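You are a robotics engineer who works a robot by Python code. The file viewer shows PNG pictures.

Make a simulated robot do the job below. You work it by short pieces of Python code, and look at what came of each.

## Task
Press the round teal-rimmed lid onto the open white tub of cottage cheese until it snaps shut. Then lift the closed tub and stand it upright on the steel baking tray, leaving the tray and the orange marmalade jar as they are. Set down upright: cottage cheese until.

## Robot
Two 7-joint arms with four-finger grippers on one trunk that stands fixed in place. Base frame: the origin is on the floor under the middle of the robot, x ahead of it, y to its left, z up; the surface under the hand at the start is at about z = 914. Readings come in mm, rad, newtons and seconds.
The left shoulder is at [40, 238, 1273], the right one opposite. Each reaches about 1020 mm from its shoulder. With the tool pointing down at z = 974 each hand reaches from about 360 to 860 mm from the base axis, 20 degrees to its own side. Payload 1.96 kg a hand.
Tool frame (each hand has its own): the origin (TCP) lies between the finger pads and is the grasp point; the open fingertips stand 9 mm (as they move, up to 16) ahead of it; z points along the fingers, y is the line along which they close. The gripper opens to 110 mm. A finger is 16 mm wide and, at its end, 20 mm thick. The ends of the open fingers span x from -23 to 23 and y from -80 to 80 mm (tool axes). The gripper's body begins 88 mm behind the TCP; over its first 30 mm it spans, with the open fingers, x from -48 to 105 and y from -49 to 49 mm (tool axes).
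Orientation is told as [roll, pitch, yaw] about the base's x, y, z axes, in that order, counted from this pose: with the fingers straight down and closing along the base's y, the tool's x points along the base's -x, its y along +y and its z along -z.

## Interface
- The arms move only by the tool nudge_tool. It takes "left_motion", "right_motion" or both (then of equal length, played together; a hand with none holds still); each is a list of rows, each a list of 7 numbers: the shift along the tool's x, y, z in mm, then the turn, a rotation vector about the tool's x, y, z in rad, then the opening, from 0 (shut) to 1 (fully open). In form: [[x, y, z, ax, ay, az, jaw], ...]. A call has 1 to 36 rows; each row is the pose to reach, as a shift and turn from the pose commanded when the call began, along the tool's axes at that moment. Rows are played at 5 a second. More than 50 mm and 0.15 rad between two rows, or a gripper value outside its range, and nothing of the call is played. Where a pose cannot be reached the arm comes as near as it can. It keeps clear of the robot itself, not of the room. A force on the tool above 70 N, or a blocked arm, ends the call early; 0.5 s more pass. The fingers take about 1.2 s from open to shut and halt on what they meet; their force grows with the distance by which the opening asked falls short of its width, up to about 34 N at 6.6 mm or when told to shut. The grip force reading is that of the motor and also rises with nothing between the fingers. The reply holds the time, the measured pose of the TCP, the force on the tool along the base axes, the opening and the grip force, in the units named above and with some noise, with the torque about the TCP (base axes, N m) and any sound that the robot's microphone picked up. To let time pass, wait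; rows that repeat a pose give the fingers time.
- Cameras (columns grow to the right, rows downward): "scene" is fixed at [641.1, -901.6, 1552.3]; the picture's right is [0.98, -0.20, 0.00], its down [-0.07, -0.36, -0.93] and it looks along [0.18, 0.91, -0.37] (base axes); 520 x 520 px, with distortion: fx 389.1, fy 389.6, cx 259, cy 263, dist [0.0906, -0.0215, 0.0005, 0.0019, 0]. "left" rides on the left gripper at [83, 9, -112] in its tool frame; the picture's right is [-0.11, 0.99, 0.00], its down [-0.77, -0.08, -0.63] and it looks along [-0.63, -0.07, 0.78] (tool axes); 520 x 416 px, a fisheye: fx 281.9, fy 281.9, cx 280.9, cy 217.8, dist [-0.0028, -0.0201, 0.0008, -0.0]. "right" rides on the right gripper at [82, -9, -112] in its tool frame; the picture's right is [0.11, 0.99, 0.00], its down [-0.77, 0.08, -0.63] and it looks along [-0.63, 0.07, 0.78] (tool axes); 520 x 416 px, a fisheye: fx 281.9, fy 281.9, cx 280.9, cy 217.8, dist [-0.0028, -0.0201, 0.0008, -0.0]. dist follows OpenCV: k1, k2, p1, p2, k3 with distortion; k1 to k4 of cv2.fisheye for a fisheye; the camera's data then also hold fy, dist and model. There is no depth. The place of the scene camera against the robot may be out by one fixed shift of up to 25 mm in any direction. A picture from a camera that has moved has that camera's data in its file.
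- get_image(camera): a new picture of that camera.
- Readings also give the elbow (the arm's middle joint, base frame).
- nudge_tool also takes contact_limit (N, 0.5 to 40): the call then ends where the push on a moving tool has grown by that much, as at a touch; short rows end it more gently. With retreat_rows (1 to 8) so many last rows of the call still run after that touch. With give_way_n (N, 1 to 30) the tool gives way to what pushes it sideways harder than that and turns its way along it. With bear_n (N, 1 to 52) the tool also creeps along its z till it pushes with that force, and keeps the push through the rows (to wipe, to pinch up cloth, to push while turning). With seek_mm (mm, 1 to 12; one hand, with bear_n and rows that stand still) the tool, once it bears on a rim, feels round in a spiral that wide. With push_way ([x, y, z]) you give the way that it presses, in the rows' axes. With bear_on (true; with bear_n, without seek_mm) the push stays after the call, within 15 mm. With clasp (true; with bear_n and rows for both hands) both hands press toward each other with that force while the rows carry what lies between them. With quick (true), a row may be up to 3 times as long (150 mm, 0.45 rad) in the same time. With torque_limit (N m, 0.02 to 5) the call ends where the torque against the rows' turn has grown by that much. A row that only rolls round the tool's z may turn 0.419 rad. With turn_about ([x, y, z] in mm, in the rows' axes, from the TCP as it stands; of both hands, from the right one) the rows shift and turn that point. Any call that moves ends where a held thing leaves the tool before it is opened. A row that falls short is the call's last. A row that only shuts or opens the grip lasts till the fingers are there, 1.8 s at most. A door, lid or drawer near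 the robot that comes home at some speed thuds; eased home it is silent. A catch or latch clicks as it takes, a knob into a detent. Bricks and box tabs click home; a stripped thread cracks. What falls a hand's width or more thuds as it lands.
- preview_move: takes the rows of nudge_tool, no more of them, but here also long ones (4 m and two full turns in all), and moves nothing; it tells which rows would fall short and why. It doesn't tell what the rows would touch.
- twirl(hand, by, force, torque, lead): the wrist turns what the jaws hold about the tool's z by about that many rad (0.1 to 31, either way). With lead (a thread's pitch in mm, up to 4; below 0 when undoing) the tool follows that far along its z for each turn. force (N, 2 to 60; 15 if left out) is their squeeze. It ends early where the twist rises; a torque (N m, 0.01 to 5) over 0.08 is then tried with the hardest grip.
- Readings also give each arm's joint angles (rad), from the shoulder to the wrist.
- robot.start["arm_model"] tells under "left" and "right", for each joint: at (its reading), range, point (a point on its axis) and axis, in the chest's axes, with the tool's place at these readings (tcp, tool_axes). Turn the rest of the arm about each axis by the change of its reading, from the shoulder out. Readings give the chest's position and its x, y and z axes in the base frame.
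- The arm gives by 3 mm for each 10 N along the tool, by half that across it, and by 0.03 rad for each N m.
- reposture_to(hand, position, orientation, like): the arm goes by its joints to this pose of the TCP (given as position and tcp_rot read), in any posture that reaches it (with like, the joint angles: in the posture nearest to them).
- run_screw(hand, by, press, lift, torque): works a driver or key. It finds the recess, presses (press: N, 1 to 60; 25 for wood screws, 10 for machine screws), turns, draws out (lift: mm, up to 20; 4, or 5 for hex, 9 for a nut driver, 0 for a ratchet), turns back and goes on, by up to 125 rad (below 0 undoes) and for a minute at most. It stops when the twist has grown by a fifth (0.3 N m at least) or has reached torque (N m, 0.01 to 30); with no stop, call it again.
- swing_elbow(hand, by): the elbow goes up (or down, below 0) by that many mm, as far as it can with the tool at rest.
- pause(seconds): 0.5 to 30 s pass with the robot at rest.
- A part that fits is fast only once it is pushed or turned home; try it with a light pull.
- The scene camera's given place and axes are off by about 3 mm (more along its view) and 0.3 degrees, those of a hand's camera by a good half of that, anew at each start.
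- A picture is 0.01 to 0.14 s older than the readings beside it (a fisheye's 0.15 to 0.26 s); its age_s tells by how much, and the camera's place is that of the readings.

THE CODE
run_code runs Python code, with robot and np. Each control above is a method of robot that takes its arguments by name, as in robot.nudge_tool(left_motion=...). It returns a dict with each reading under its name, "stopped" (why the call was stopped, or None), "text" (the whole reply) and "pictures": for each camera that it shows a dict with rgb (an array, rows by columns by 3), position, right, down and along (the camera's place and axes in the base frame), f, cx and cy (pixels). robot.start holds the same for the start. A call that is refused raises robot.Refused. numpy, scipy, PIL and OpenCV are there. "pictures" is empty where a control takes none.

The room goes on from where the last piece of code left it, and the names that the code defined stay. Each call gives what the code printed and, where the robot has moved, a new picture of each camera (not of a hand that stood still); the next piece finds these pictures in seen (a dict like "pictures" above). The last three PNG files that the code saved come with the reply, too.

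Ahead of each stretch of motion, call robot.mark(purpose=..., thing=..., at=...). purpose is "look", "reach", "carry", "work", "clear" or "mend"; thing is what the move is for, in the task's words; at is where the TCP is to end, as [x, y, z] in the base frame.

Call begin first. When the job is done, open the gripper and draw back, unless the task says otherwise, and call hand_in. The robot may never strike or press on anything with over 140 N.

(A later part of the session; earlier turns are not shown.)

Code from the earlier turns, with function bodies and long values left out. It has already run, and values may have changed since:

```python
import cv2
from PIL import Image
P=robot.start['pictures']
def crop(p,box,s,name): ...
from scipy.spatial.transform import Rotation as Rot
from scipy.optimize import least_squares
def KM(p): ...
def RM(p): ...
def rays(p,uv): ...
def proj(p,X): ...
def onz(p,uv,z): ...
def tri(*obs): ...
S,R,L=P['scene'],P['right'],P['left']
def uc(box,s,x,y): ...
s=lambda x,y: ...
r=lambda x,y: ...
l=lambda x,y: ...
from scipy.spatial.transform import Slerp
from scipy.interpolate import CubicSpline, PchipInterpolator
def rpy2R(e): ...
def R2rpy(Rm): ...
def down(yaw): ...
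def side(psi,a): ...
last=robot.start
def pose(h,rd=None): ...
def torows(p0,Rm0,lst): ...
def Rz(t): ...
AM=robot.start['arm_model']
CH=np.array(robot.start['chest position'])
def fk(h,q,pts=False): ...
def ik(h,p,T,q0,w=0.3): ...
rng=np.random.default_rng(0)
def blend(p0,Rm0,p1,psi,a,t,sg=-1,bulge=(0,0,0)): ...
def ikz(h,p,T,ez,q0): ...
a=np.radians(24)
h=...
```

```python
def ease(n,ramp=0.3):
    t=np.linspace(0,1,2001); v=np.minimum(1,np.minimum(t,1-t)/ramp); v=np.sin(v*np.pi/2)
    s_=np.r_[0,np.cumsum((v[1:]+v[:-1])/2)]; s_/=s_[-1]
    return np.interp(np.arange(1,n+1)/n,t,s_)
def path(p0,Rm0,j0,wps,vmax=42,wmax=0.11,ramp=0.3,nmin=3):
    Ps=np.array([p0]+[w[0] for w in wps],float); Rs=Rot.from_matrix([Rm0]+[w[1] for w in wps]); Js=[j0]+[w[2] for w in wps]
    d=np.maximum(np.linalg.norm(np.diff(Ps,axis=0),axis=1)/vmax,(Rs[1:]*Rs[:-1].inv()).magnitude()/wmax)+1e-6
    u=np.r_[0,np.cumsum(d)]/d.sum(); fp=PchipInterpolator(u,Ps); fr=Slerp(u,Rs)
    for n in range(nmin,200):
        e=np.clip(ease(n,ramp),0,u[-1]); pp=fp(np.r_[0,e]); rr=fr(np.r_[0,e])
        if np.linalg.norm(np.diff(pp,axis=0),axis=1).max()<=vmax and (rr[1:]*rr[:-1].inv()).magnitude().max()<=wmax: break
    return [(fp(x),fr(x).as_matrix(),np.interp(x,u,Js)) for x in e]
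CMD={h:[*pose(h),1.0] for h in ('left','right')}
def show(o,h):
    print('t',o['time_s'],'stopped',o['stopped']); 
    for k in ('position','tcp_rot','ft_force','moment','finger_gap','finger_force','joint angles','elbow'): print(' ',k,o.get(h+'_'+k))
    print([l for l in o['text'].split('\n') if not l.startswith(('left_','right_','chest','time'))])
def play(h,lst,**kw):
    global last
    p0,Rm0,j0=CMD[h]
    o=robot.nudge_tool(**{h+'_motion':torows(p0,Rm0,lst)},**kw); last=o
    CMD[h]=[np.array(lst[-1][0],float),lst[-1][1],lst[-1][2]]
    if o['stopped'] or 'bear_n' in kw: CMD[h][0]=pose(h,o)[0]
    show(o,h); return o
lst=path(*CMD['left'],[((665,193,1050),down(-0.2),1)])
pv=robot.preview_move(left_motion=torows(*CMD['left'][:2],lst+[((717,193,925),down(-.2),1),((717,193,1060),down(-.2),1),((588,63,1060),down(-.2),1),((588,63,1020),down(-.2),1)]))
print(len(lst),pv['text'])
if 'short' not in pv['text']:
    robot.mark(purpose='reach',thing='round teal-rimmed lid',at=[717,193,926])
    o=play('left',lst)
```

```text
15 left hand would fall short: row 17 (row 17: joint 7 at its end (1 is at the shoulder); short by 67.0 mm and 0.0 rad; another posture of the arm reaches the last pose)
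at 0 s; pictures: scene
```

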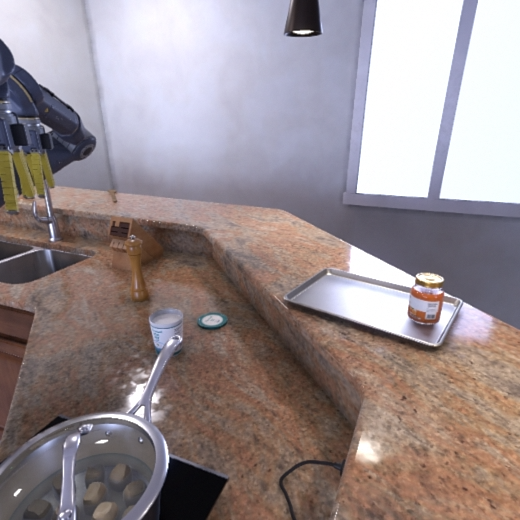

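```python
for yaw in (0,0.1,0.25,0.4):
    lst=path(*CMD['left'],[((665,193,1050),down(yaw),1)])
    ex=[((717,193,925),down(yaw),1),((717,193,1000),down(yaw),1),((690,165,1060),down(yaw),1),((588,63,1060),down(yaw),1),((588,63,1020),down(yaw),1),((560,260,1200),down(yaw),1)]
    pv=robot.preview_move(left_motion=torows(*CMD['left'][:2],lst+ex))
    print(yaw,pv['text'])
    if yaw==0.1:
        q=np.array(last['left_joint angles'])
        for p,T,j in lst[1::2]+ex:
            q,e=ik('left',np.array(p,float),T,q); PP=fk('left',q,True)[2]; print(np.round(p),q,round(e,1),PP[3].round())
```

```text
0 every row is in reach
0.1 every row is in reach
[ 327.  199. 1333.] [ 2.02  0.76 -1.14  2.25 -1.72  2.4  -2.25] 0.0 [ 342.  521. 1435.]
[ 379.  198. 1290.] [ 1.95  0.77 -1.25  2.22 -1.85  2.33 -2.33] 0.0 [ 351.  524. 1408.]
[ 440.  197. 1239.] [ 1.86  0.77 -1.37  2.13 -1.97  2.25 -2.41] 0.0 [ 364.  522. 1378.]
[ 501.  196. 1187.] [ 1.78  0.74 -1.45  2.01 -2.07  2.16 -2.49] 0.0 [ 380.  513. 1350.]
[ 562.  195. 1136.] [ 1.7   0.69 -1.51  1.85 -2.13  2.07 -2.57] 0.0 [ 398.  496. 1323.]
[ 621.  194. 1087.] [ 1.63  0.63 -1.55  1.66 -2.17  1.98 -2.66] 0.0 [ 417.  471. 1297.]
[ 660.  193. 1054.] [ 1.58  0.57 -1.57  1.51 -2.18  1.92 -2.73] 0.0 [ 430.  450. 1279.]
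[717 193 925] [ 1.4   0.45 -1.58  1.19 -2.21  1.72 -2.82] 0.0 [ 446.  401. 1203.]
[ 717  193 1000] [ 1.51  0.47 -1.59  1.24 -2.18  1.83 -2.84] 0.0 [ 449.  409. 1249.]
[ 690  165 1060] [ 1.6   0.48 -1.58  1.37 -2.17  1.92 -2.77] 0.0 [ 448.  411. 1284.]
[ 588   63 1060] [ 1.56  0.41 -1.52  1.69 -2.23  1.98 -2.41] 0.0 [ 459.  383. 1271.]
[ 588   63 1020] [ 1.5   0.41 -1.53  1.69 -2.26  1.93 -2.39] 0.0 [ 458.  383. 1245.]
[ 560  260 1200] [ 1.83  0.8  -1.53  1.81 -2.1   2.17 -2.77] 0.0 [ 360.  533. 1361.]
0.25 every row is in reach
0.4 every row is in reach
at 0 s; pictures: scene
```

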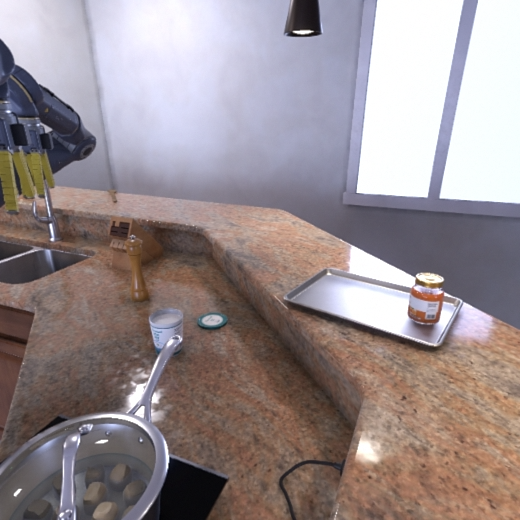

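```python
mill=np.array([477,402,1155.])
def segd(a_,b,c):
    t=np.clip((c-a_)@(b-a_)/((b-a_)@(b-a_)),0,1); return np.linalg.norm(a_+t*(b-a_)-c)
for ez in (1240,1270,1300,1330):
    q,e,PP=ikz('left',np.array([717,193,925.]),down(.1),ez,np.array([1.4,.45,-1.58,1.19,-2.21,1.72,-2.82]))
    print(ez,q,round(e,1),PP[3].round(),segd(PP[1],PP[3],mill).round(),segd(PP[3],PP[5],mill).round())
    for p in ((700,193,990),(660,193,1060)):
        q,e=ik('left',np.array(p,float),down(.1),q); 
    print('   hover',q,fk('left',q,True)[2][3].round())
    q0=np.array(last['left_joint angles'])
    if ez==1300:
        qh=q.copy()
        for t in np.linspace(0,1,6):
            p,T,PP=fk('left',q0+(q-q0)*t,True); print('     ',p.round(),R2rpy(T),PP[3].round())
```

```text
1240 [ 1.51  0.44 -1.8   1.19 -1.99  1.56 -2.74] 0.0 [ 453.  397. 1240.] 89.0 80.0
   hover [ 1.72  0.56 -1.79  1.51 -1.97  1.74 -2.65] [ 428.  446. 1327.]
1270 [ 1.59  0.41 -1.98  1.19 -1.8   1.43 -2.71] 0.0 [ 457.  388. 1270.] 117.0 108.0
   hover [ 1.83  0.53 -1.97  1.51 -1.79  1.58 -2.61] [ 427.  436. 1363.]
1300 [ 1.68  0.37 -2.17  1.19 -1.6   1.29 -2.69] 0.0 [ 462.  373. 1300.] 149.0 137.0
   hover [ 1.94  0.48 -2.16  1.51 -1.6   1.42 -2.59] [ 425.  418. 1402.]
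      [ 306.  200. 1351.] [0.   0.   0.11] [ 338.  517. 1448.]
      [ 374.  157. 1323.] [-0.05  0.1   0.07] [ 359.  497. 1442.]
      [ 448.  130. 1274.] [-0.09  0.15  0.06] [ 378.  476. 1434.]
      [ 523.  124. 1207.] [-0.1   0.14  0.08] [ 396.  456. 1424.]
      [ 594.  144. 1132.] [-0.07  0.09  0.1 ] [ 411.  437. 1414.]
      [ 660.  193. 1060.] [-0.   0.   0.1] [ 425.  418. 1402.]
1330 [ 1.76  0.31 -2.37  1.19 -1.37  1.15 -2.7 ] 0.0 [ 466.  350. 1330.] 183.0 167.0
   hover [ 2.04  0.4  -2.37  1.51 -1.37  1.24 -2.6 ] [ 422.  390. 1442.]
at 0 s; pictures: none, as the robot has not moved
```

```python
tgt=np.array([665,193,1055.])
q,e=ik('left',tgt,down(.1),np.array([2.0,0.44,-2.28,1.51,-1.47,1.32,-2.6]))
robot.mark(purpose='reach',thing='round teal-rimmed lid',at=[717,193,926])
o=robot.reposture_to(hand='left',position=tgt.tolist(),orientation=[0,0,0.1],like=q.tolist()); last=o
CMD['left']=[tgt,down(.1),1.0]
show(o,'left')
```

```text
t 2.9 stopped None
  position [665.8, 193.9, 1055.3]
  tcp_rot [-0.002, 0.006, 0.101]
  ft_force [-0.7, -0.5, 0.1]
  moment [0.0, -0.03, 0.02]
  finger_gap 110.2
  finger_force 0.2
  joint angles [1.979, 0.436, -2.271, 1.482, -1.482, 1.333, -2.608]
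  elbow [427.2, 406.0, 1420.4]
[]
at 3 s; pictures: scene, left
```

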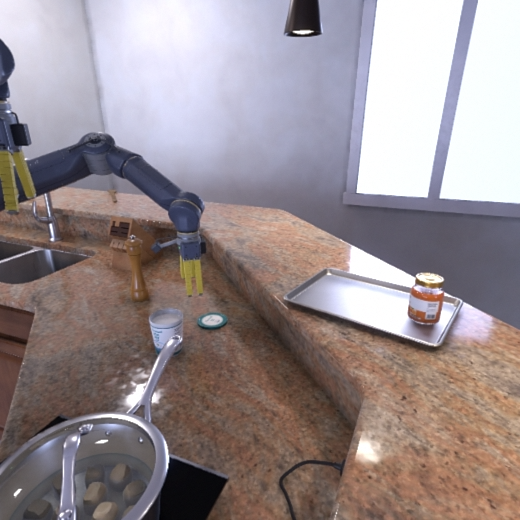

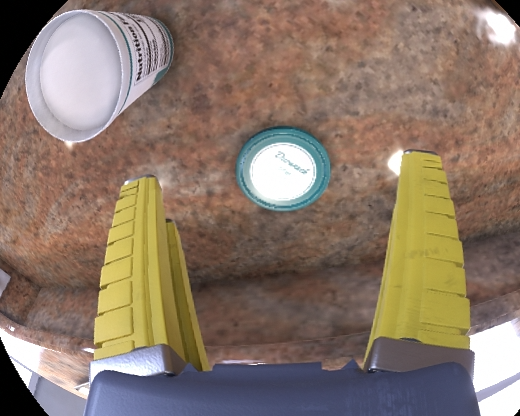

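```python
L1=seen['left']; S1=seen['scene']
print({a:b for a,b in L1.items() if a!='rgb'})
crop(L1,(225,115,345,225),8,'a.png')
crop(L1,(15,0,185,155),6,'b.png')
crop(S1,(130,200,250,370),6,'c.png')
```

```text
{'position': array([ 583.6,  192.2, 1167.1]), 'right': array([ 0.01,  1.  , -0.  ]), 'down': array([ 0.78, -0.  ,  0.63]), 'along': array([ 0.63, -0.  , -0.78]), 'f': 281.9, 'cx': 280.9, 'cy': 217.8, 'fy': 281.9, 'dist': array([-0.  , -0.02,  0.  , -0.  ]), 'model': 'fisheye', 'age_s': 0.167}
at 3 s; pictures: a.png, b.png, c.png
```

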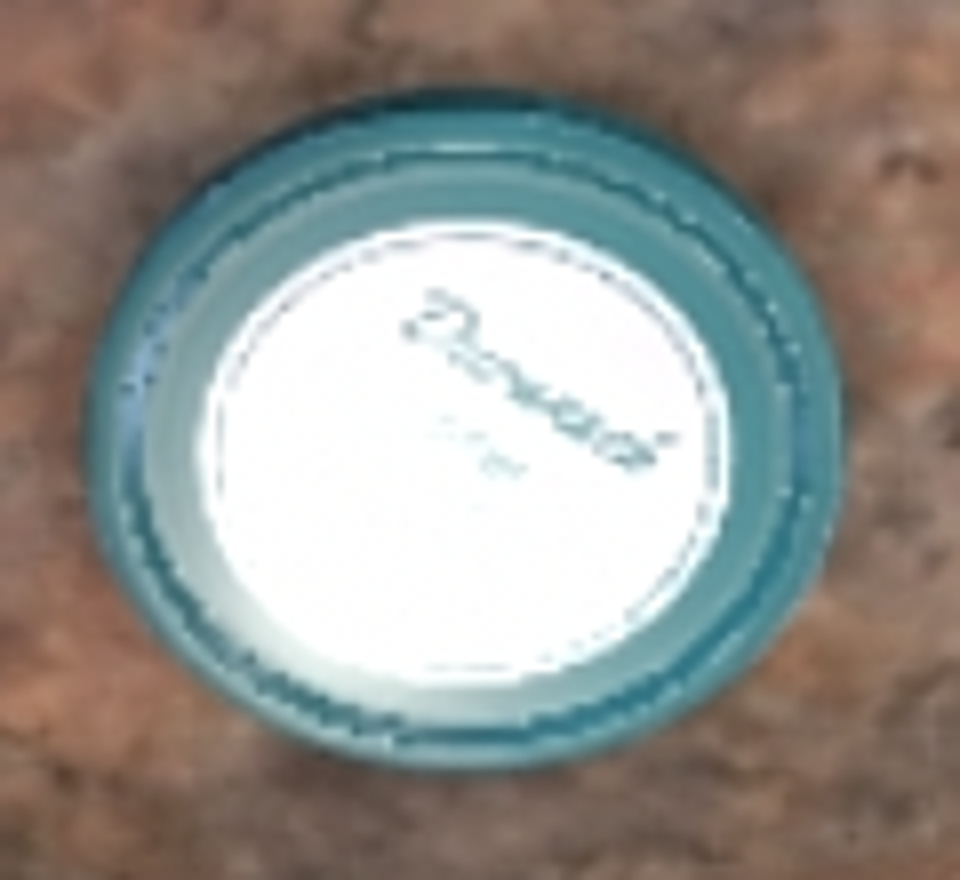

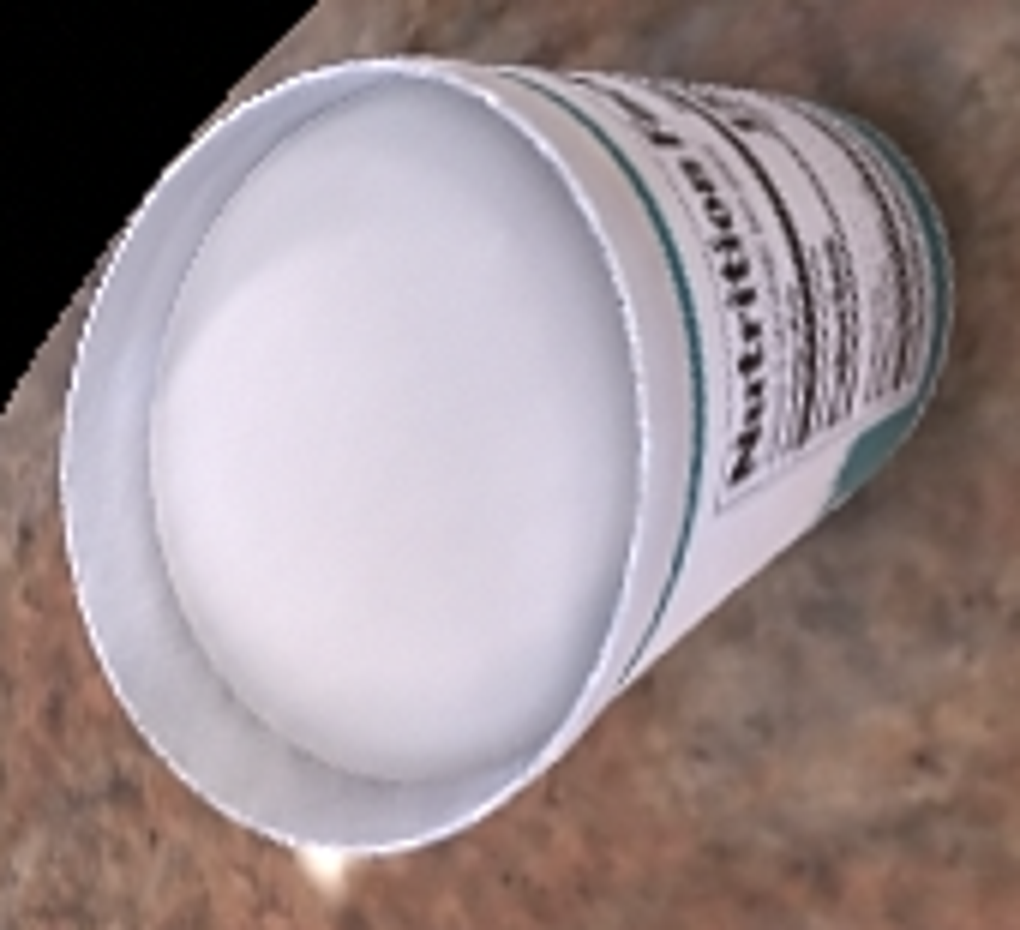

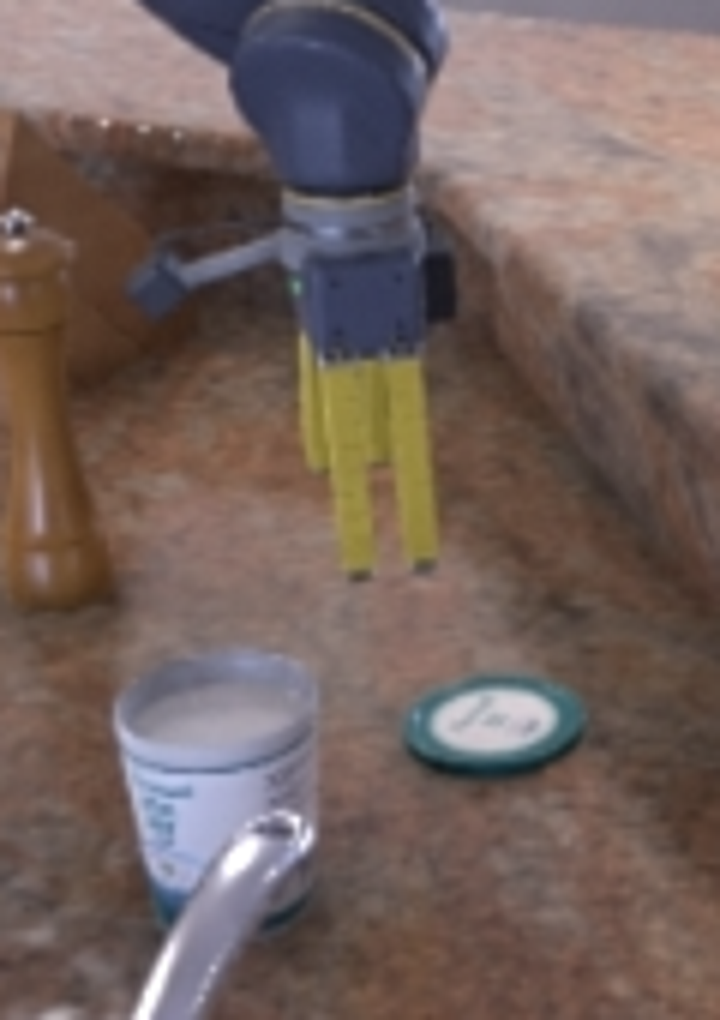

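```python
def U(box,s_,pts): return np.array([uc(box,s_,*p) for p in pts])
def circ(X):
    A=np.c_[2*X[:,:2],np.ones(len(X))]; c=np.linalg.lstsq(A,(X[:,:2]**2).sum(1),rcond=None)[0]
    r_=np.sqrt(c[2]+c[0]**2+c[1]**2); return np.array([c[0],c[1],r_,np.std(np.hypot(X[:,0]-c[0],X[:,1]-c[1]))])
rim1=U((15,0),6,[(62,480),(75,340),(125,228),(200,135),(300,75),(390,58),(495,95),(570,175),(625,290),(649,430),(630,590),(570,730),(480,818),(370,855),(270,838),(170,745),(95,622)])
lab1=U((225,115),8,[(197,450),(465,221),(731,455),(465,684),(280,283),(655,290),(655,620)])
top1=U((225,115),8,[(87,450),(845,440),(465,775),(200,675),(735,680),(465,113)])
bot1=U((225,115),8,[(465,87),(300,122),(620,115)])
for z in (1016,1020,1024): print('rim',z,circ(onz(L1,rim1,z)),circ(onz(L,[l(80,475),l(420,490),l(255,618),l(245,350)],z)),circ(onz(R,[r(200,500),r(583,480),r(385,648),r(395,343)],z)))
for z in (920,923,926): print('label',z,circ(onz(L1,lab1,z)),circ(onz(L,[l(652,600),l(862,607),l(757,528),l(757,680)],z)),circ(onz(R,[r(503,725),r(712,700),r(620,633),r(595,794)],z)),'top',circ(onz(L1,top1,z)))
print(onz(L1,bot1,914))
base1=U((15,0),6,[(955,280),(935,190),(880,125),(940,370),(900,445)])
print('base',circ(onz(L1,base1,914)),onz(L1,base1,914))
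```

```text
rim 1016 [590.24  55.71  46.43   0.79] [592.09  61.18  45.83   0.06] [595.3   66.54  45.98   0.59]
rim 1020 [590.06  59.32  45.2    0.77] [588.77  62.43  45.42   0.06] [592.6   65.01  45.6    0.58]
rim 1024 [589.88  62.94  43.97   0.75] [585.46  63.67  45.01   0.06] [589.9   63.47  45.21   0.58]
label 920 [724.11 192.96  33.73   0.21] [719.98 192.8   33.92   0.32] [724.12 197.22  33.51   0.14] top [724.75 193.4   47.98   0.27]
label 923 [722.4  192.95  33.32   0.21] [717.22 192.84  33.73   0.31] [721.76 195.58  33.34   0.14] top [723.03 193.39  47.39   0.26]
label 926 [720.69 192.94  32.91   0.2 ] [714.47 192.88  33.54   0.31] [719.4  193.94  33.16   0.14] top [721.32 193.37  46.81   0.26]
[[675.58 193.15 914.  ]
 [679.83 173.61 914.  ]
 [679.09 211.46 914.  ]]
base [589.49  60.63  36.65   0.14] [[591.78  97.17 914.  ]
 [576.76  95.22 914.  ]
 [564.37  87.17 914.  ]
 [605.8   93.26 914.  ]
 [616.89  85.14 914.  ]]
at 3 s; pictures: none, as the robot has not moved
```

```python
robot.mark(purpose='reach',thing='round teal-rimmed lid',at=[723.5,193.3,926])
o=play('left',path(*CMD['left'],[((715,193,985),down(.1),1),((723,192.8,938),down(.1),1)],vmax=28))
```

```text
t 4.8 stopped None
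  position [723.2, 192.9, 937.3]
  tcp_rot [-0.002, 0.004, 0.101]
  ft_force [0.2, 0.8, -0.6]
  moment [0.0, 0.0, 0.02]
  finger_gap 110.2
  finger_force 0.0
  joint angles [1.71, 0.351, -2.21, 1.173, -1.541, 1.292, -2.719]
  elbow [465.5, 364.3, 1314.5]
["left joints allow a turn about the tool's z of: [0.175, -5.76]"]
at 5 s; pictures: scene, left
```

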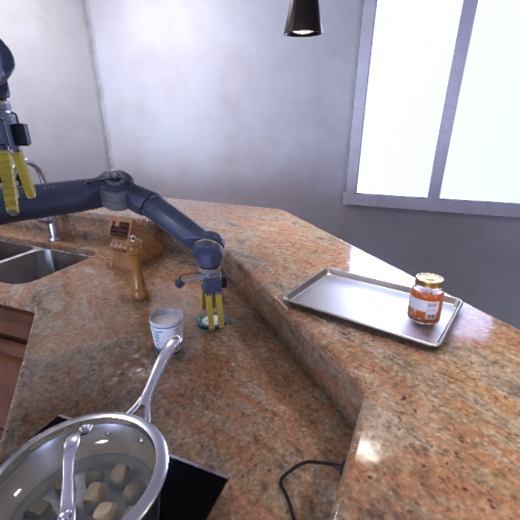

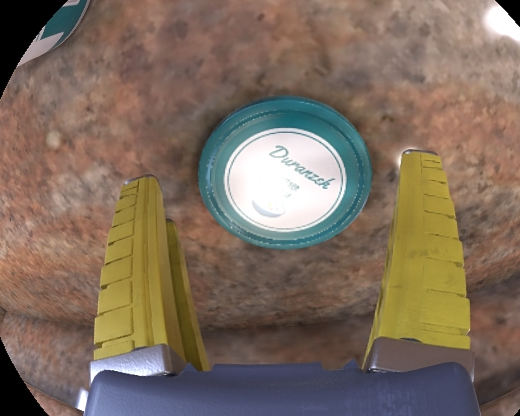

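```python
from scipy.ndimage import map_coordinates, gaussian_filter
L2=seen['left']
def ortho(p,c,z,half=65,s_=7,name='o.png',circles=()):
    g=np.linspace(-half,half,2*half*s_); X,Y=np.meshgrid(g,g,indexing='ij')
    uv=proj(p,np.c_[X.ravel()+c[0],Y.ravel()+c[1],np.full(X.size,z)]).astype(np.float32).reshape(*X.shape,2)
    im=cv2.remap(np.asarray(p['rgb']).astype(np.uint8),uv[...,0],uv[...,1],cv2.INTER_CUBIC)
    for cx,cy,r_ in circles:
        for t in np.linspace(0,2*np.pi,73): cv2.circle(im,(int(round((cy-c[1]+half+r_*np.sin(t))*s_)),int(round((cx-c[0]+half+r_*np.cos(t))*s_))),1,(255,0,0),-1)
    Image.fromarray(im).save(name)
def edges(p,c,z,r0,r1,w=(1,0,0),sg=-1,ang=None):
    im=np.asarray(p['rgb']).astype(float)@np.array(w,float); out=[]
    for t in (np.linspace(0,2*np.pi,60,endpoint=False) if ang is None else ang):
        rr=np.linspace(r0,r1,80); uv=proj(p,np.c_[c[0]+rr*np.cos(t),c[1]+rr*np.sin(t),np.full(80,z)])
        v=gaussian_filter(map_coordinates(im,[uv[:,1],uv[:,0]],order=1),4,mode='nearest'); out.append(uv[np.argmax(sg*np.gradient(v))])
    return np.array(out)
e2=edges(L2,(724,193),923,28,39); e1=edges(L1,(722.4,193),923,28,39)
for z in (918,920,922,924): print(z,circ(onz(L2,e2,z)),circ(onz(L1,e1,z)))
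ortho(L2,(723,193),923,75,6,'a.png',[(723.2,192.9,47.4)])
crop(L2,(100,80,460,270),3,'b.png')
```

```text
918 [723.07 193.68  33.91   0.08] [726.31 192.39  34.65   1.42]
920 [721.8  193.65  33.4    0.08] [725.16 192.39  34.37   1.41]
922 [720.54 193.63  32.88   0.08] [724.02 192.39  34.09   1.4 ]
924 [719.28 193.6   32.36   0.08] [722.87 192.38  33.81   1.39]
at 5 s; pictures: a.png, b.png
```

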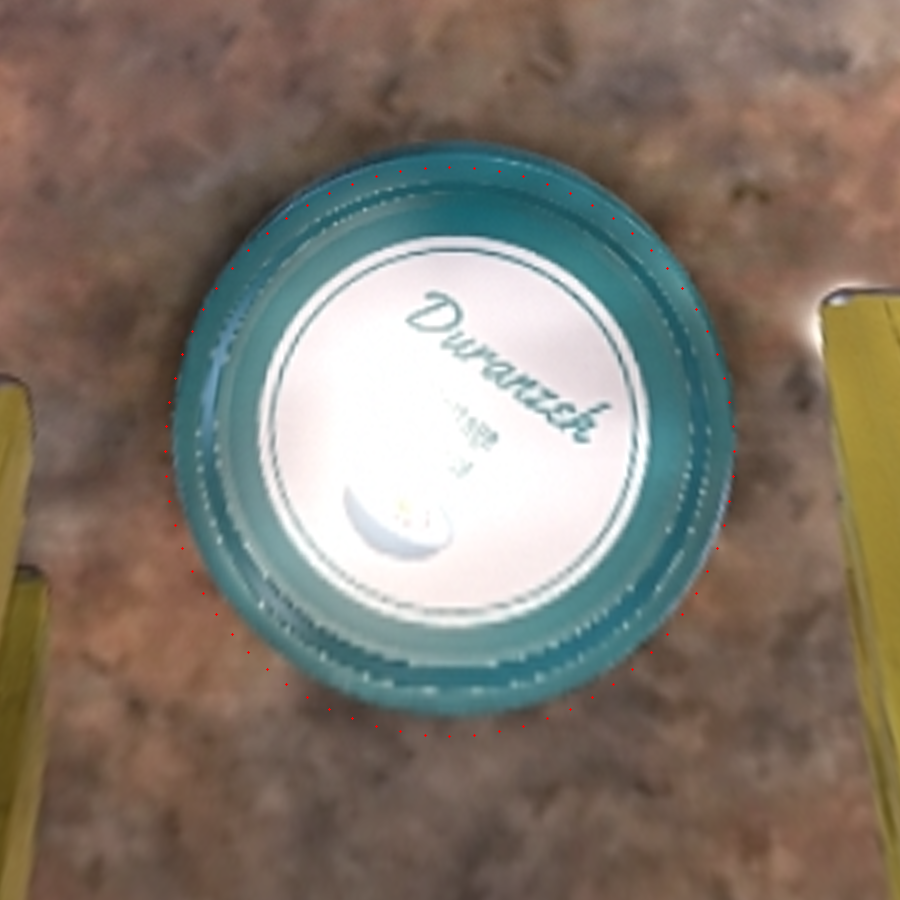

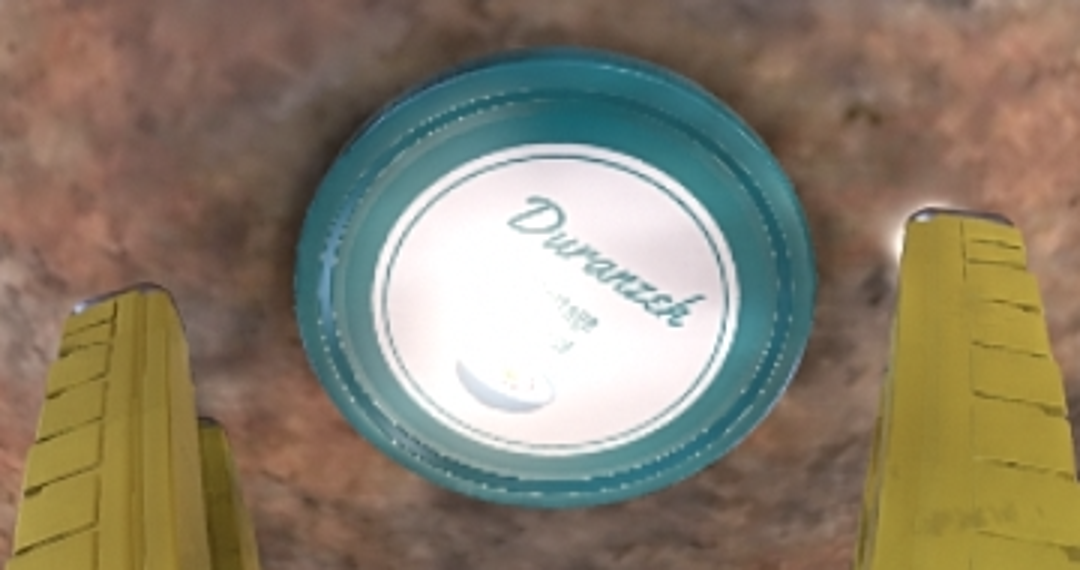

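```python
p,T=pose('left')
tips=U((100,80),3,[(165,286),(72,305),(912,208),(1012,220),(222,422),(200,418)])
for z in (9,11,13):
    print(z,((onz(L2,tips,p[2]-z)-p)@T).round(1).tolist())
print((np.array([721.3,193.6,921])-p)@T)
```

```text
9 [[21.7, -66.1, 9.2], [21.0, -87.4, 9.3], [23.0, 62.3, 9.0], [20.3, 82.4, 8.9], [-9.5, -65.5, 9.1], [-8.0, -69.9, 9.1]]
11 [[20.7, -67.3, 11.2], [20.0, -88.9, 11.3], [22.0, 63.2, 11.0], [19.3, 83.6, 10.9], [-11.0, -66.7, 11.1], [-9.5, -71.2, 11.1]]
13 [[19.6, -68.5, 13.2], [19.0, -90.5, 13.3], [21.0, 64.1, 13.0], [18.2, 84.9, 12.9], [-12.5, -67.9, 13.1], [-11.0, -72.4, 13.1]]
[ 1.75  0.92 16.31]
at 5 s; pictures: none, as the robot has not moved
```

```python
T=down(.1)
o=play('left',[((722.2,193.6,933),T,0.98),((721.7,194.2,929),T,0.96),((721.7,194.2,926.5),T,0.95)],contact_limit=5)
if not o['stopped']:
    o=play('left',[(CMD['left'][0],T,0.74)])
```

```text
t 5.7 stopped None
  position [722.4, 194.8, 926.2]
  tcp_rot [-0.002, 0.006, 0.101]
  ft_force [-0.5, -0.5, 0.2]
  moment [-0.03, 0.0, 0.03]
  finger_gap 105.2
  finger_force 0.0
  joint angles [1.691, 0.353, -2.21, 1.169, -1.546, 1.276, -2.712]
  elbow [465.6, 367.3, 1306.6]
["left joints allow a turn about the tool's z of: [0.175, -5.76]"]
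t 6.7 stopped None
  position [721.6, 194.2, 927.3]
  tcp_rot [0.0, 0.004, 0.101]
  ft_force [-0.9, -0.4, 3.7]
  moment [-0.02, -0.01, 0.01]
  finger_gap 89.2
  finger_force 23.8
  joint angles [1.695, 0.353, -2.21, 1.171, -1.548, 1.278, -2.712]
  elbow [462.5, 364.7, 1305.5]
["left joints allow a turn about the tool's z of: [0.175, -5.76]"]
at 7 s; pictures: scene, left
```

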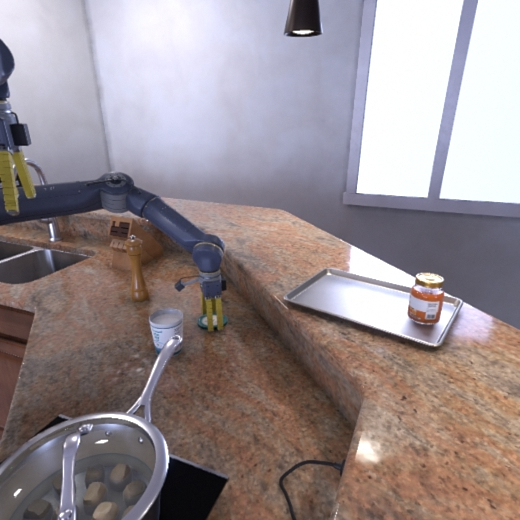

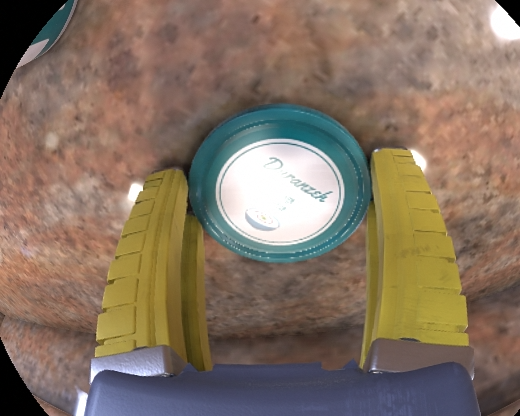

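```python
L3=seen['left']; p3,T3=pose('left')
e3=edges(L3,(721.5,193),921,29,38); c3=circ(onz(L3,e3,921)); print('label',c3,'in tool',(np.r_[c3[:2],921]-p3)@T3)
robot.mark(purpose='carry',thing='round teal-rimmed lid',at=[590,63,1032])
o=play('left',path(*CMD['left'],[((718,191,990),T,.74),((688,161,1058),T,.74),((640,113,1082),T,.74),((590,63,1080),T,.74)],vmax=32))
```

```text
label [722.96 193.55  33.25   0.07] in tool [-1.31 -0.78  6.29]
t 9.6 stopped None
  position [590.7, 61.9, 1079.7]
  tcp_rot [0.0, 0.002, 0.101]
  ft_force [-0.9, -0.6, -0.2]
  moment [0.04, -0.05, 0.01]
  finger_gap 88.5
  finger_force 31.4
  joint angles [2.002, 0.305, -2.122, 1.677, -1.552, 1.358, -2.255]
  elbow [438.4, 346.6, 1436.3]
["left joints allow a turn about the tool's z of: [0.698, -5.236]"]
at 10 s; pictures: scene, left
```

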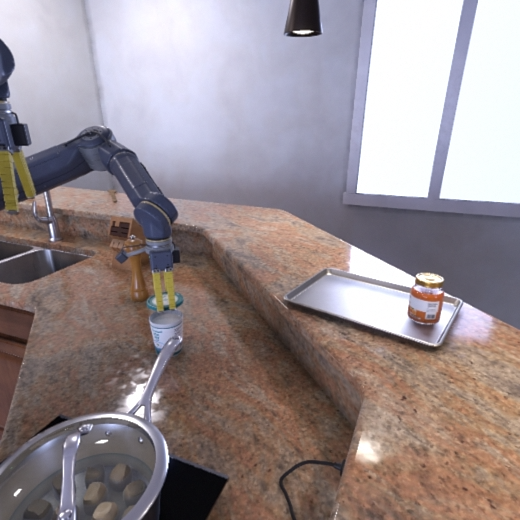

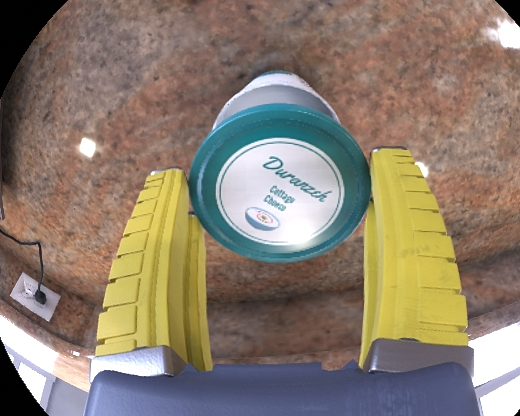

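```python
def avg(cam,n=6):
    os_=[robot.get_image(camera=cam) for _ in range(n)]
    ps=[o_['pictures'][cam] for o_ in os_]; p=dict(ps[0])
    for k in ('position','right','down','along'): p[k]=np.mean([x[k] for x in ps],0)
    p['rgb']=np.mean([np.asarray(x['rgb'],float) for x in ps],0)
    return p,os_
L4,os_=avg('left'); print(os_[0].keys())
R4,_=avg('right'); S4,_=avg('scene')
print([o_['pictures']['left']['position'] for o_ in os_])
p4,T4=pose('left')
e4=edges(L4,(591,61),p4[2]-6.3,30,38); c4=circ(onz(L4,e4,p4[2]-6.3)); print('label',c4,'in tool',(np.r_[c4[:2],p4[2]-6.3]-p4)@T4)
crop(L4,(190,60,370,160),6,'a.png')
crop(R4,(290,150,400,270),8,'b.png')
crop(S4,(135,275,205,365),10,'c.png')
```

```text
dict_keys(['stopped', 'text', 'taken', 'pictures'])
[array([ 509.5,   62.6, 1191.3]), array([ 509.5,   62.6, 1191.3]), array([ 509.5,   62.6, 1191.3]), array([ 509.5,   62.6, 1191.3]), array([ 509.5,   62.6, 1191.3]), array([ 509.5,   62.6, 1191.3])]
label [591.46  61.42  33.1    0.13] in tool [-0.72 -0.55  6.3 ]
at 10 s; pictures: a.png, b.png, c.png
```

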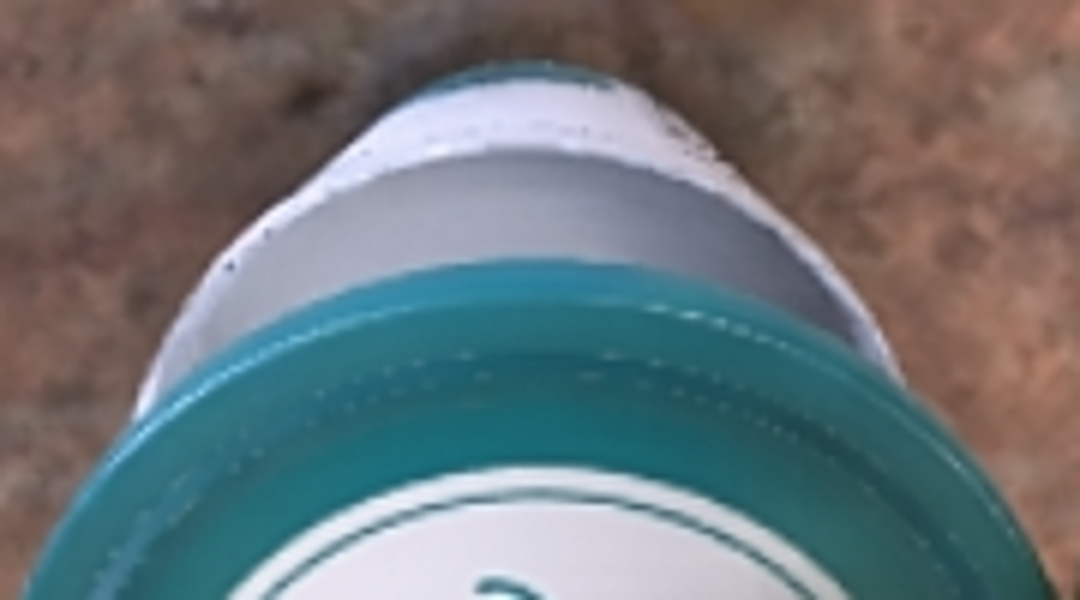

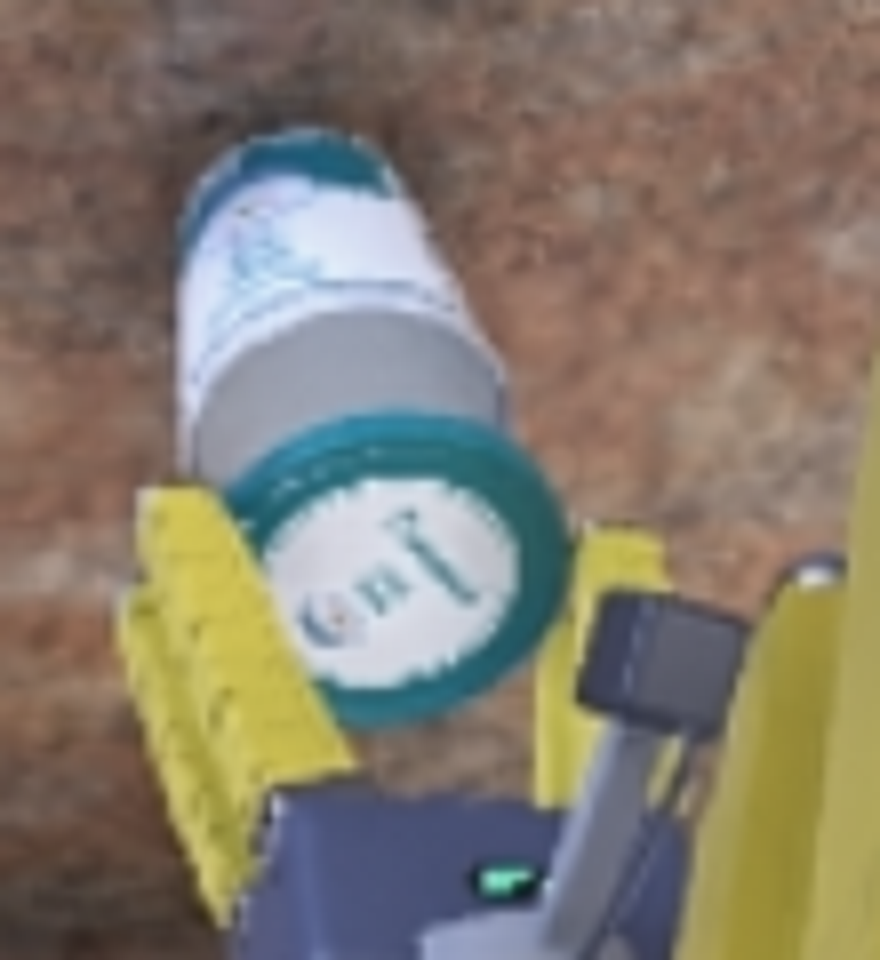

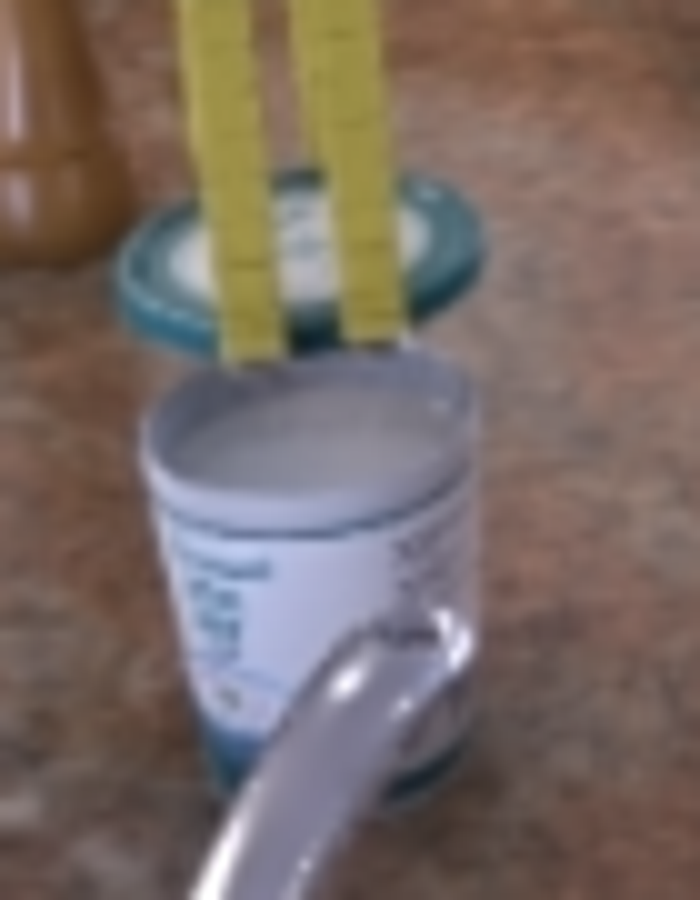

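```python
rim4=U((190,60),6,[(163,385),(197,310),(250,250),(320,200),(420,163),(520,150),(620,162),(700,188),(780,234),(848,308),(876,355)])
def circr(X,r_,c0):
    return least_squares(lambda c:np.hypot(X[:,0]-c[0],X[:,1]-c[1])-r_,c0).x
ang=np.radians(np.linspace(110,250,40))
for z in (1019,1021,1023):
    e=edges(L4,(589,61),1021,40,46.5,ang=ang,sg=1)
    print(z,circ(onz(L4,rim4,z)),circ(onz(L4,e,z)),'L1',circ(onz(L1,rim1,z)))
print('base near',onz(L4,U((190,60),6,[(520,60),(440,80),(600,74)]),914))
print('lid near bottom',onz(L4,U((190,60),6,[(540,258)]),p4[2]-13.3))
eo=edges(L4,c4[:2],p4[2]-5,43,51,w=(1,-.5,-.5),sg=1,ang=np.radians(np.linspace(-55,55,20))); print('lid far',circ(onz(L4,eo,p4[2]-5)),circr(onz(L4,eo,p4[2]-5),47.3,[590,61]))
def ony(p,uv,y):
    d=rays(p,uv); return p['position']+d*((y-p['position'][1])/d[:,1])[:,None]
a_=ony(S4,U((135,275),10,[(115,280),(487,232),(140,440),(482,405)]),61.5); print(a_,a_[:2].mean(0),a_[2:].mean(0))
print('R lid',circ(onz(R4,U((290,150),8,[(520,565),(410,476),(380,690),(265,560),(310,502),(480,650),(490,505)]),p4[2]-6.3)))
for z in (1019,1021,1023): print('R tub',z,circ(onz(R,[r(200,500),r(583,480),r(385,648),r(395,338)],z)))
```

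```text
1019 [588.31  59.51  43.31   0.19] [587.57  60.57  42.62   1.08] L1 [590.1   58.42  45.51   0.78]
1021 [587.4   59.54  42.81   0.19] [586.66  60.59  42.13   1.07] L1 [590.02  60.23  44.9    0.76]
1023 [586.48  59.58  42.3    0.18] [585.75  60.61  41.64   1.06] L1 [589.93  62.03  44.28   0.75]
base near [[551.49  57.9  914.  ]
 [554.62  45.11 914.  ]
 [553.9   70.6  914.  ]]
lid near bottom [[ 543.83   61.8  1066.4 ]]
lid far [592.03  61.56  46.39   0.08] [590.97  61.57]
[[ 531.03   61.5  1074.53]
 [ 627.22   61.5  1078.65]
 [ 532.73   61.5  1026.41]
 [ 622.38   61.5  1026.59]] [ 579.12   61.5  1076.59] [ 577.55   61.5  1026.5 ]
R lid [596.08  68.17  34.38   0.63]
R tub 1019 [592.65  65.21  46.     0.22]
R tub 1021 [591.31  64.44  45.81   0.22]
R tub 1023 [589.96  63.68  45.62   0.22]
at 10 s; pictures: none, as the robot has not moved
```

```python
robot.mark(purpose='carry',thing='round teal-rimmed lid',at=[588,60,1030])
o=play('left',path(*CMD['left'],[((587.6,60.2,1039),T,.74)],vmax=14))
L5,_=avg('left',3); R5,_=avg('right',4); S5,_=avg('scene',4); p5,T5=pose('left')
crop(L5,(190,50,370,150),6,'a.png')
crop(R5,(295,155,385,245),10,'b.png')
crop(S5,(135,285,205,365),12,'c.png')
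```

```text
t 10.8 stopped None
  position [588.2, 59.9, 1038.3]
  tcp_rot [0.0, 0.004, 0.101]
  ft_force [-0.5, -0.6, 0.4]
  moment [0.05, 0.01, -0.03]
  finger_gap 88.5
  finger_force 31.4
  joint angles [1.939, 0.295, -2.138, 1.688, -1.595, 1.302, -2.196]
  elbow [448.1, 338.1, 1412.6]
["left joints allow a turn about the tool's z of: [0.698, -5.236]"]
at 11 s; pictures: scene, left, a.png, b.png, c.png
```

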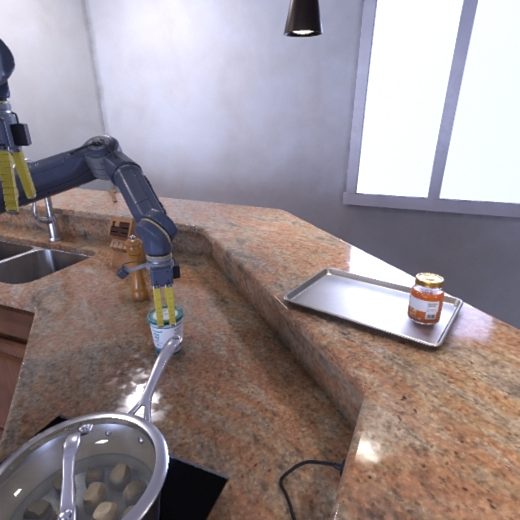

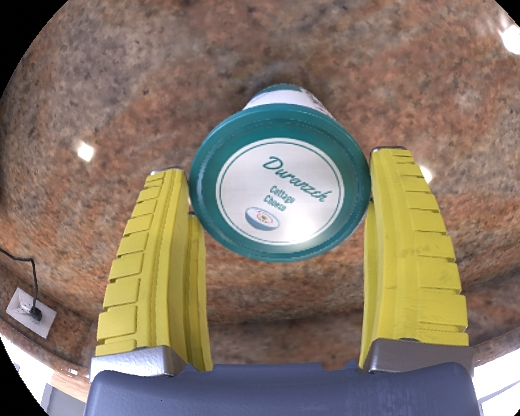

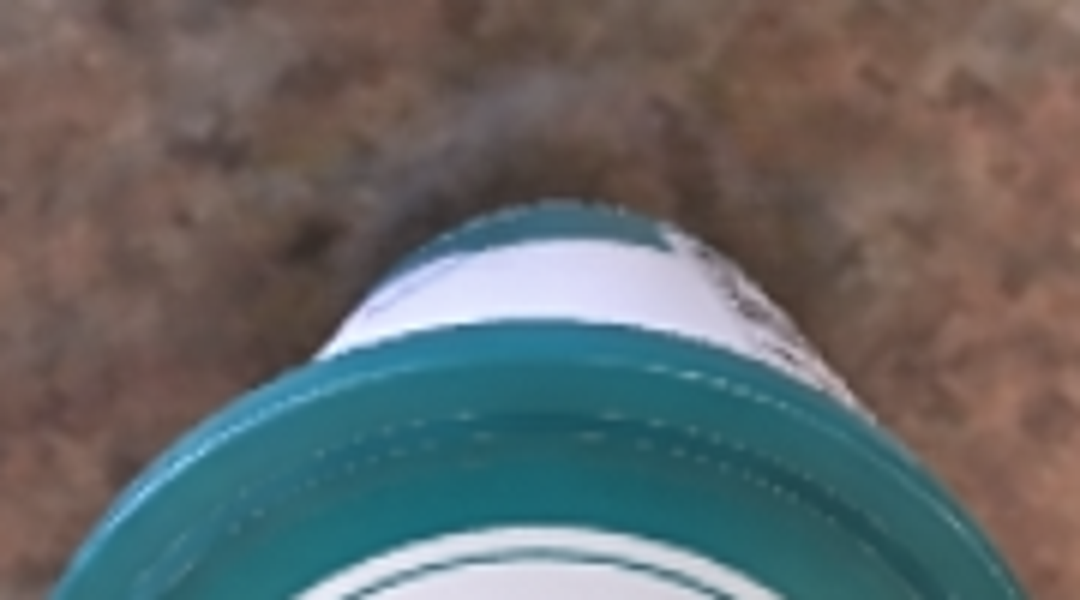

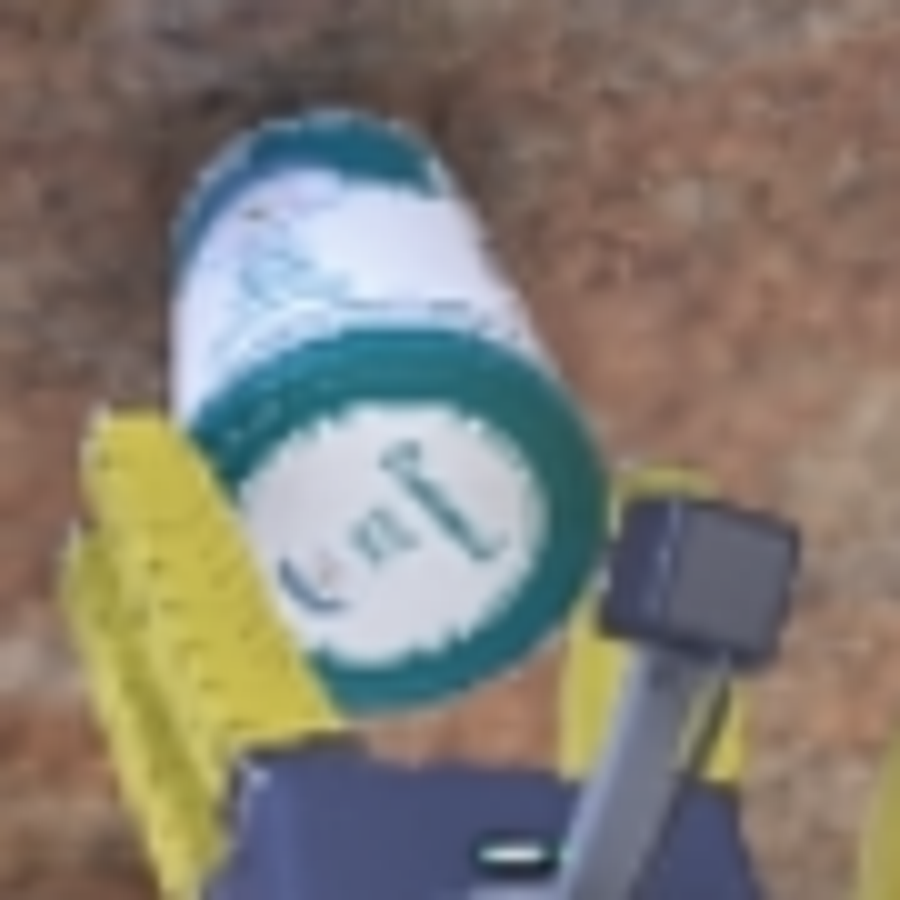

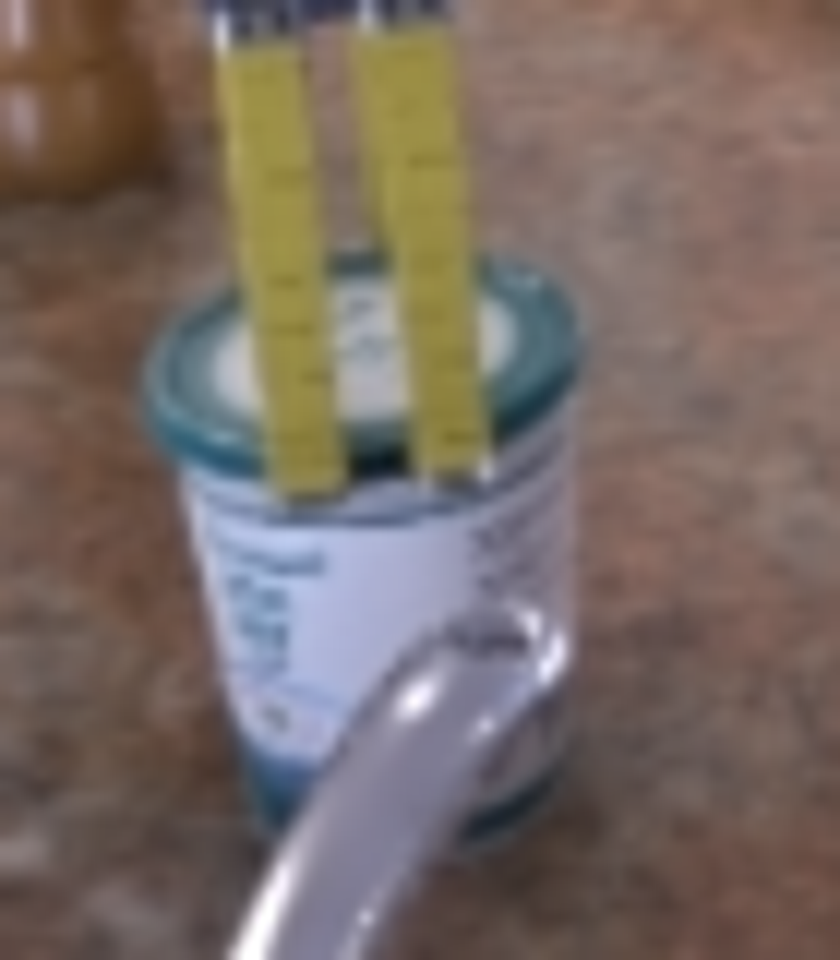

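```python
a_=ony(S5,U((135,285),12,[(143,395),(585,340)]),60); print(a_,a_.mean(0),'tub',ony(S4,U((135,275),10,[(140,440),(482,405)]),60).mean(0))
print('R lid',circ(onz(R5,U((295,155),10,[(548,520),(410,400),(375,665),(243,505),(300,430),(500,608),(505,432)]),p5[2]-6.3)),circ(onz(R5,U((295,155),10,[(610,515),(360,718),(520,660),(580,590)]),p5[2]-5)))
X=onz(L5,U((190,50),6,[(565,200),(480,218),(420,252),(640,212),(700,240)]),914); print('base',X,circr(X,36.6,[588,60]))
e5=edges(L5,(588,60),p5[2]-6.3,30,38); print('label',circ(onz(L5,e5,p5[2]-6.3)))
```

```text
[[ 527.94   60.   1031.11]
 [ 624.31   60.   1033.86]] [ 576.12   60.   1032.49] tub [ 577.65   60.   1027.32]
R lid [591.35  63.48  33.94   0.81] [589.46  56.62  52.78   0.35]
base [[554.6   62.89 914.  ]
 [557.11  51.15 914.  ]
 [561.93  42.68 914.  ]
 [556.32  73.23 914.  ]
 [560.31  81.64 914.  ]] [591.66  63.45]
label [589.39  59.62  33.32   0.12]
at 11 s; pictures: none, as the robot has not moved
```

```python
np.set_printoptions(precision=4,suppress=True)
for n,p_ in (('L1',L1),('L2',L2),('L3',L3),('L4',L4),('L5',L5),('seen',seen['left'])): print(n,p_['position'],p_['right'],p_['along'],p_['age_s'])
np.set_printoptions(precision=2,suppress=True)
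def orth(p,c,z,half,s_=1):
    g=np.arange(-half*s_,half*s_)/s_; X,Y=np.meshgrid(g,g,indexing='ij')
    uv=proj(p,np.c_[X.ravel()+c[0],Y.ravel()+c[1],np.full(X.size,z)]).astype(np.float32).reshape(*X.shape,2)
    im=cv2.remap(np.asarray(p['rgb']).astype(np.float32),uv[...,0],uv[...,1],cv2.INTER_LINEAR).mean(2)
    return (gaussian_filter(im,1.0*s_)-gaussian_filter(im,7*s_)).astype(np.float32)
def shift(pa,pb,c,z=914,half=30,m=14):
    A=orth(pa,c,z,half,2);B=orth(pb,c,z,half+m,2)
    cc=cv2.matchTemplate(B,A,cv2.TM_CCOEFF_NORMED); i,j=np.unravel_index(cc.argmax(),cc.shape)
    return np.array([i/2-m,j/2-m,cc.max()])
for c in ((515,60),(530,0),(530,120),(540,-50),(540,170),(570,-90),(570,200)):
    print(c,shift(L4,L5,c),shift(L4,seen['left'],c),shift(L4,L,c),shift(L4,R4,c))
```

```text
L1 [ 583.6  192.2 1167.1] [ 0.0054  1.     -0.0007] [ 0.6261 -0.0039 -0.7797] 0.167
L2 [ 640.2  192.1 1049.3] [ 0.0052  1.     -0.001 ] [ 0.6273 -0.0041 -0.7787] 0.181
L3 [ 640.3  194.8 1039.3] [ 0.0039  1.     -0.0015] [ 0.628  -0.0036 -0.7783] 0.167
L4 [ 509.5   62.6 1191.3] [0.0055 1.     0.0001] [ 0.627  -0.0033 -0.779 ] 0.18
L5 [ 506.8   60.9 1150.5] [0.0062 1.     0.    ] [ 0.628  -0.0039 -0.7782] 0.159
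seen [ 506.8   60.9 1150.5] [ 0.0062  1.     -0.    ] [ 0.628  -0.0039 -0.7782] 0.159
(515, 60) [3.5  3.5  0.84] [3.5  3.5  0.84] [-0.5   2.    0.83] [2.5  5.5  0.86]
(530, 0) [3.   4.   0.97] [3.   4.   0.97] [-0.5   2.    0.95] [2.5 5.  0.9]
(530, 120) [3.   3.5  0.97] [3.   3.5  0.97] [-1.    2.    0.92] [2.5  6.   0.91]
(540, -50) [3.   4.   0.97] [3.   4.   0.97] [-0.5   2.    0.91] [2.   4.5  0.91]
(540, 170) [3.   3.   0.98] [3.   3.   0.98] [-1.    2.5   0.94] [3.  6.5 0.9]
(570, -90) [3.   4.5  0.97] [3.   4.5  0.97] [-0.5   2.    0.58] [2.   4.   0.93]
(570, 200) [3.   3.5  0.99] [3.   3.5  0.99] [-1.    2.5   0.94] [3.5  6.5  0.88]
at 11 s; pictures: none, as the robot has not moved
```

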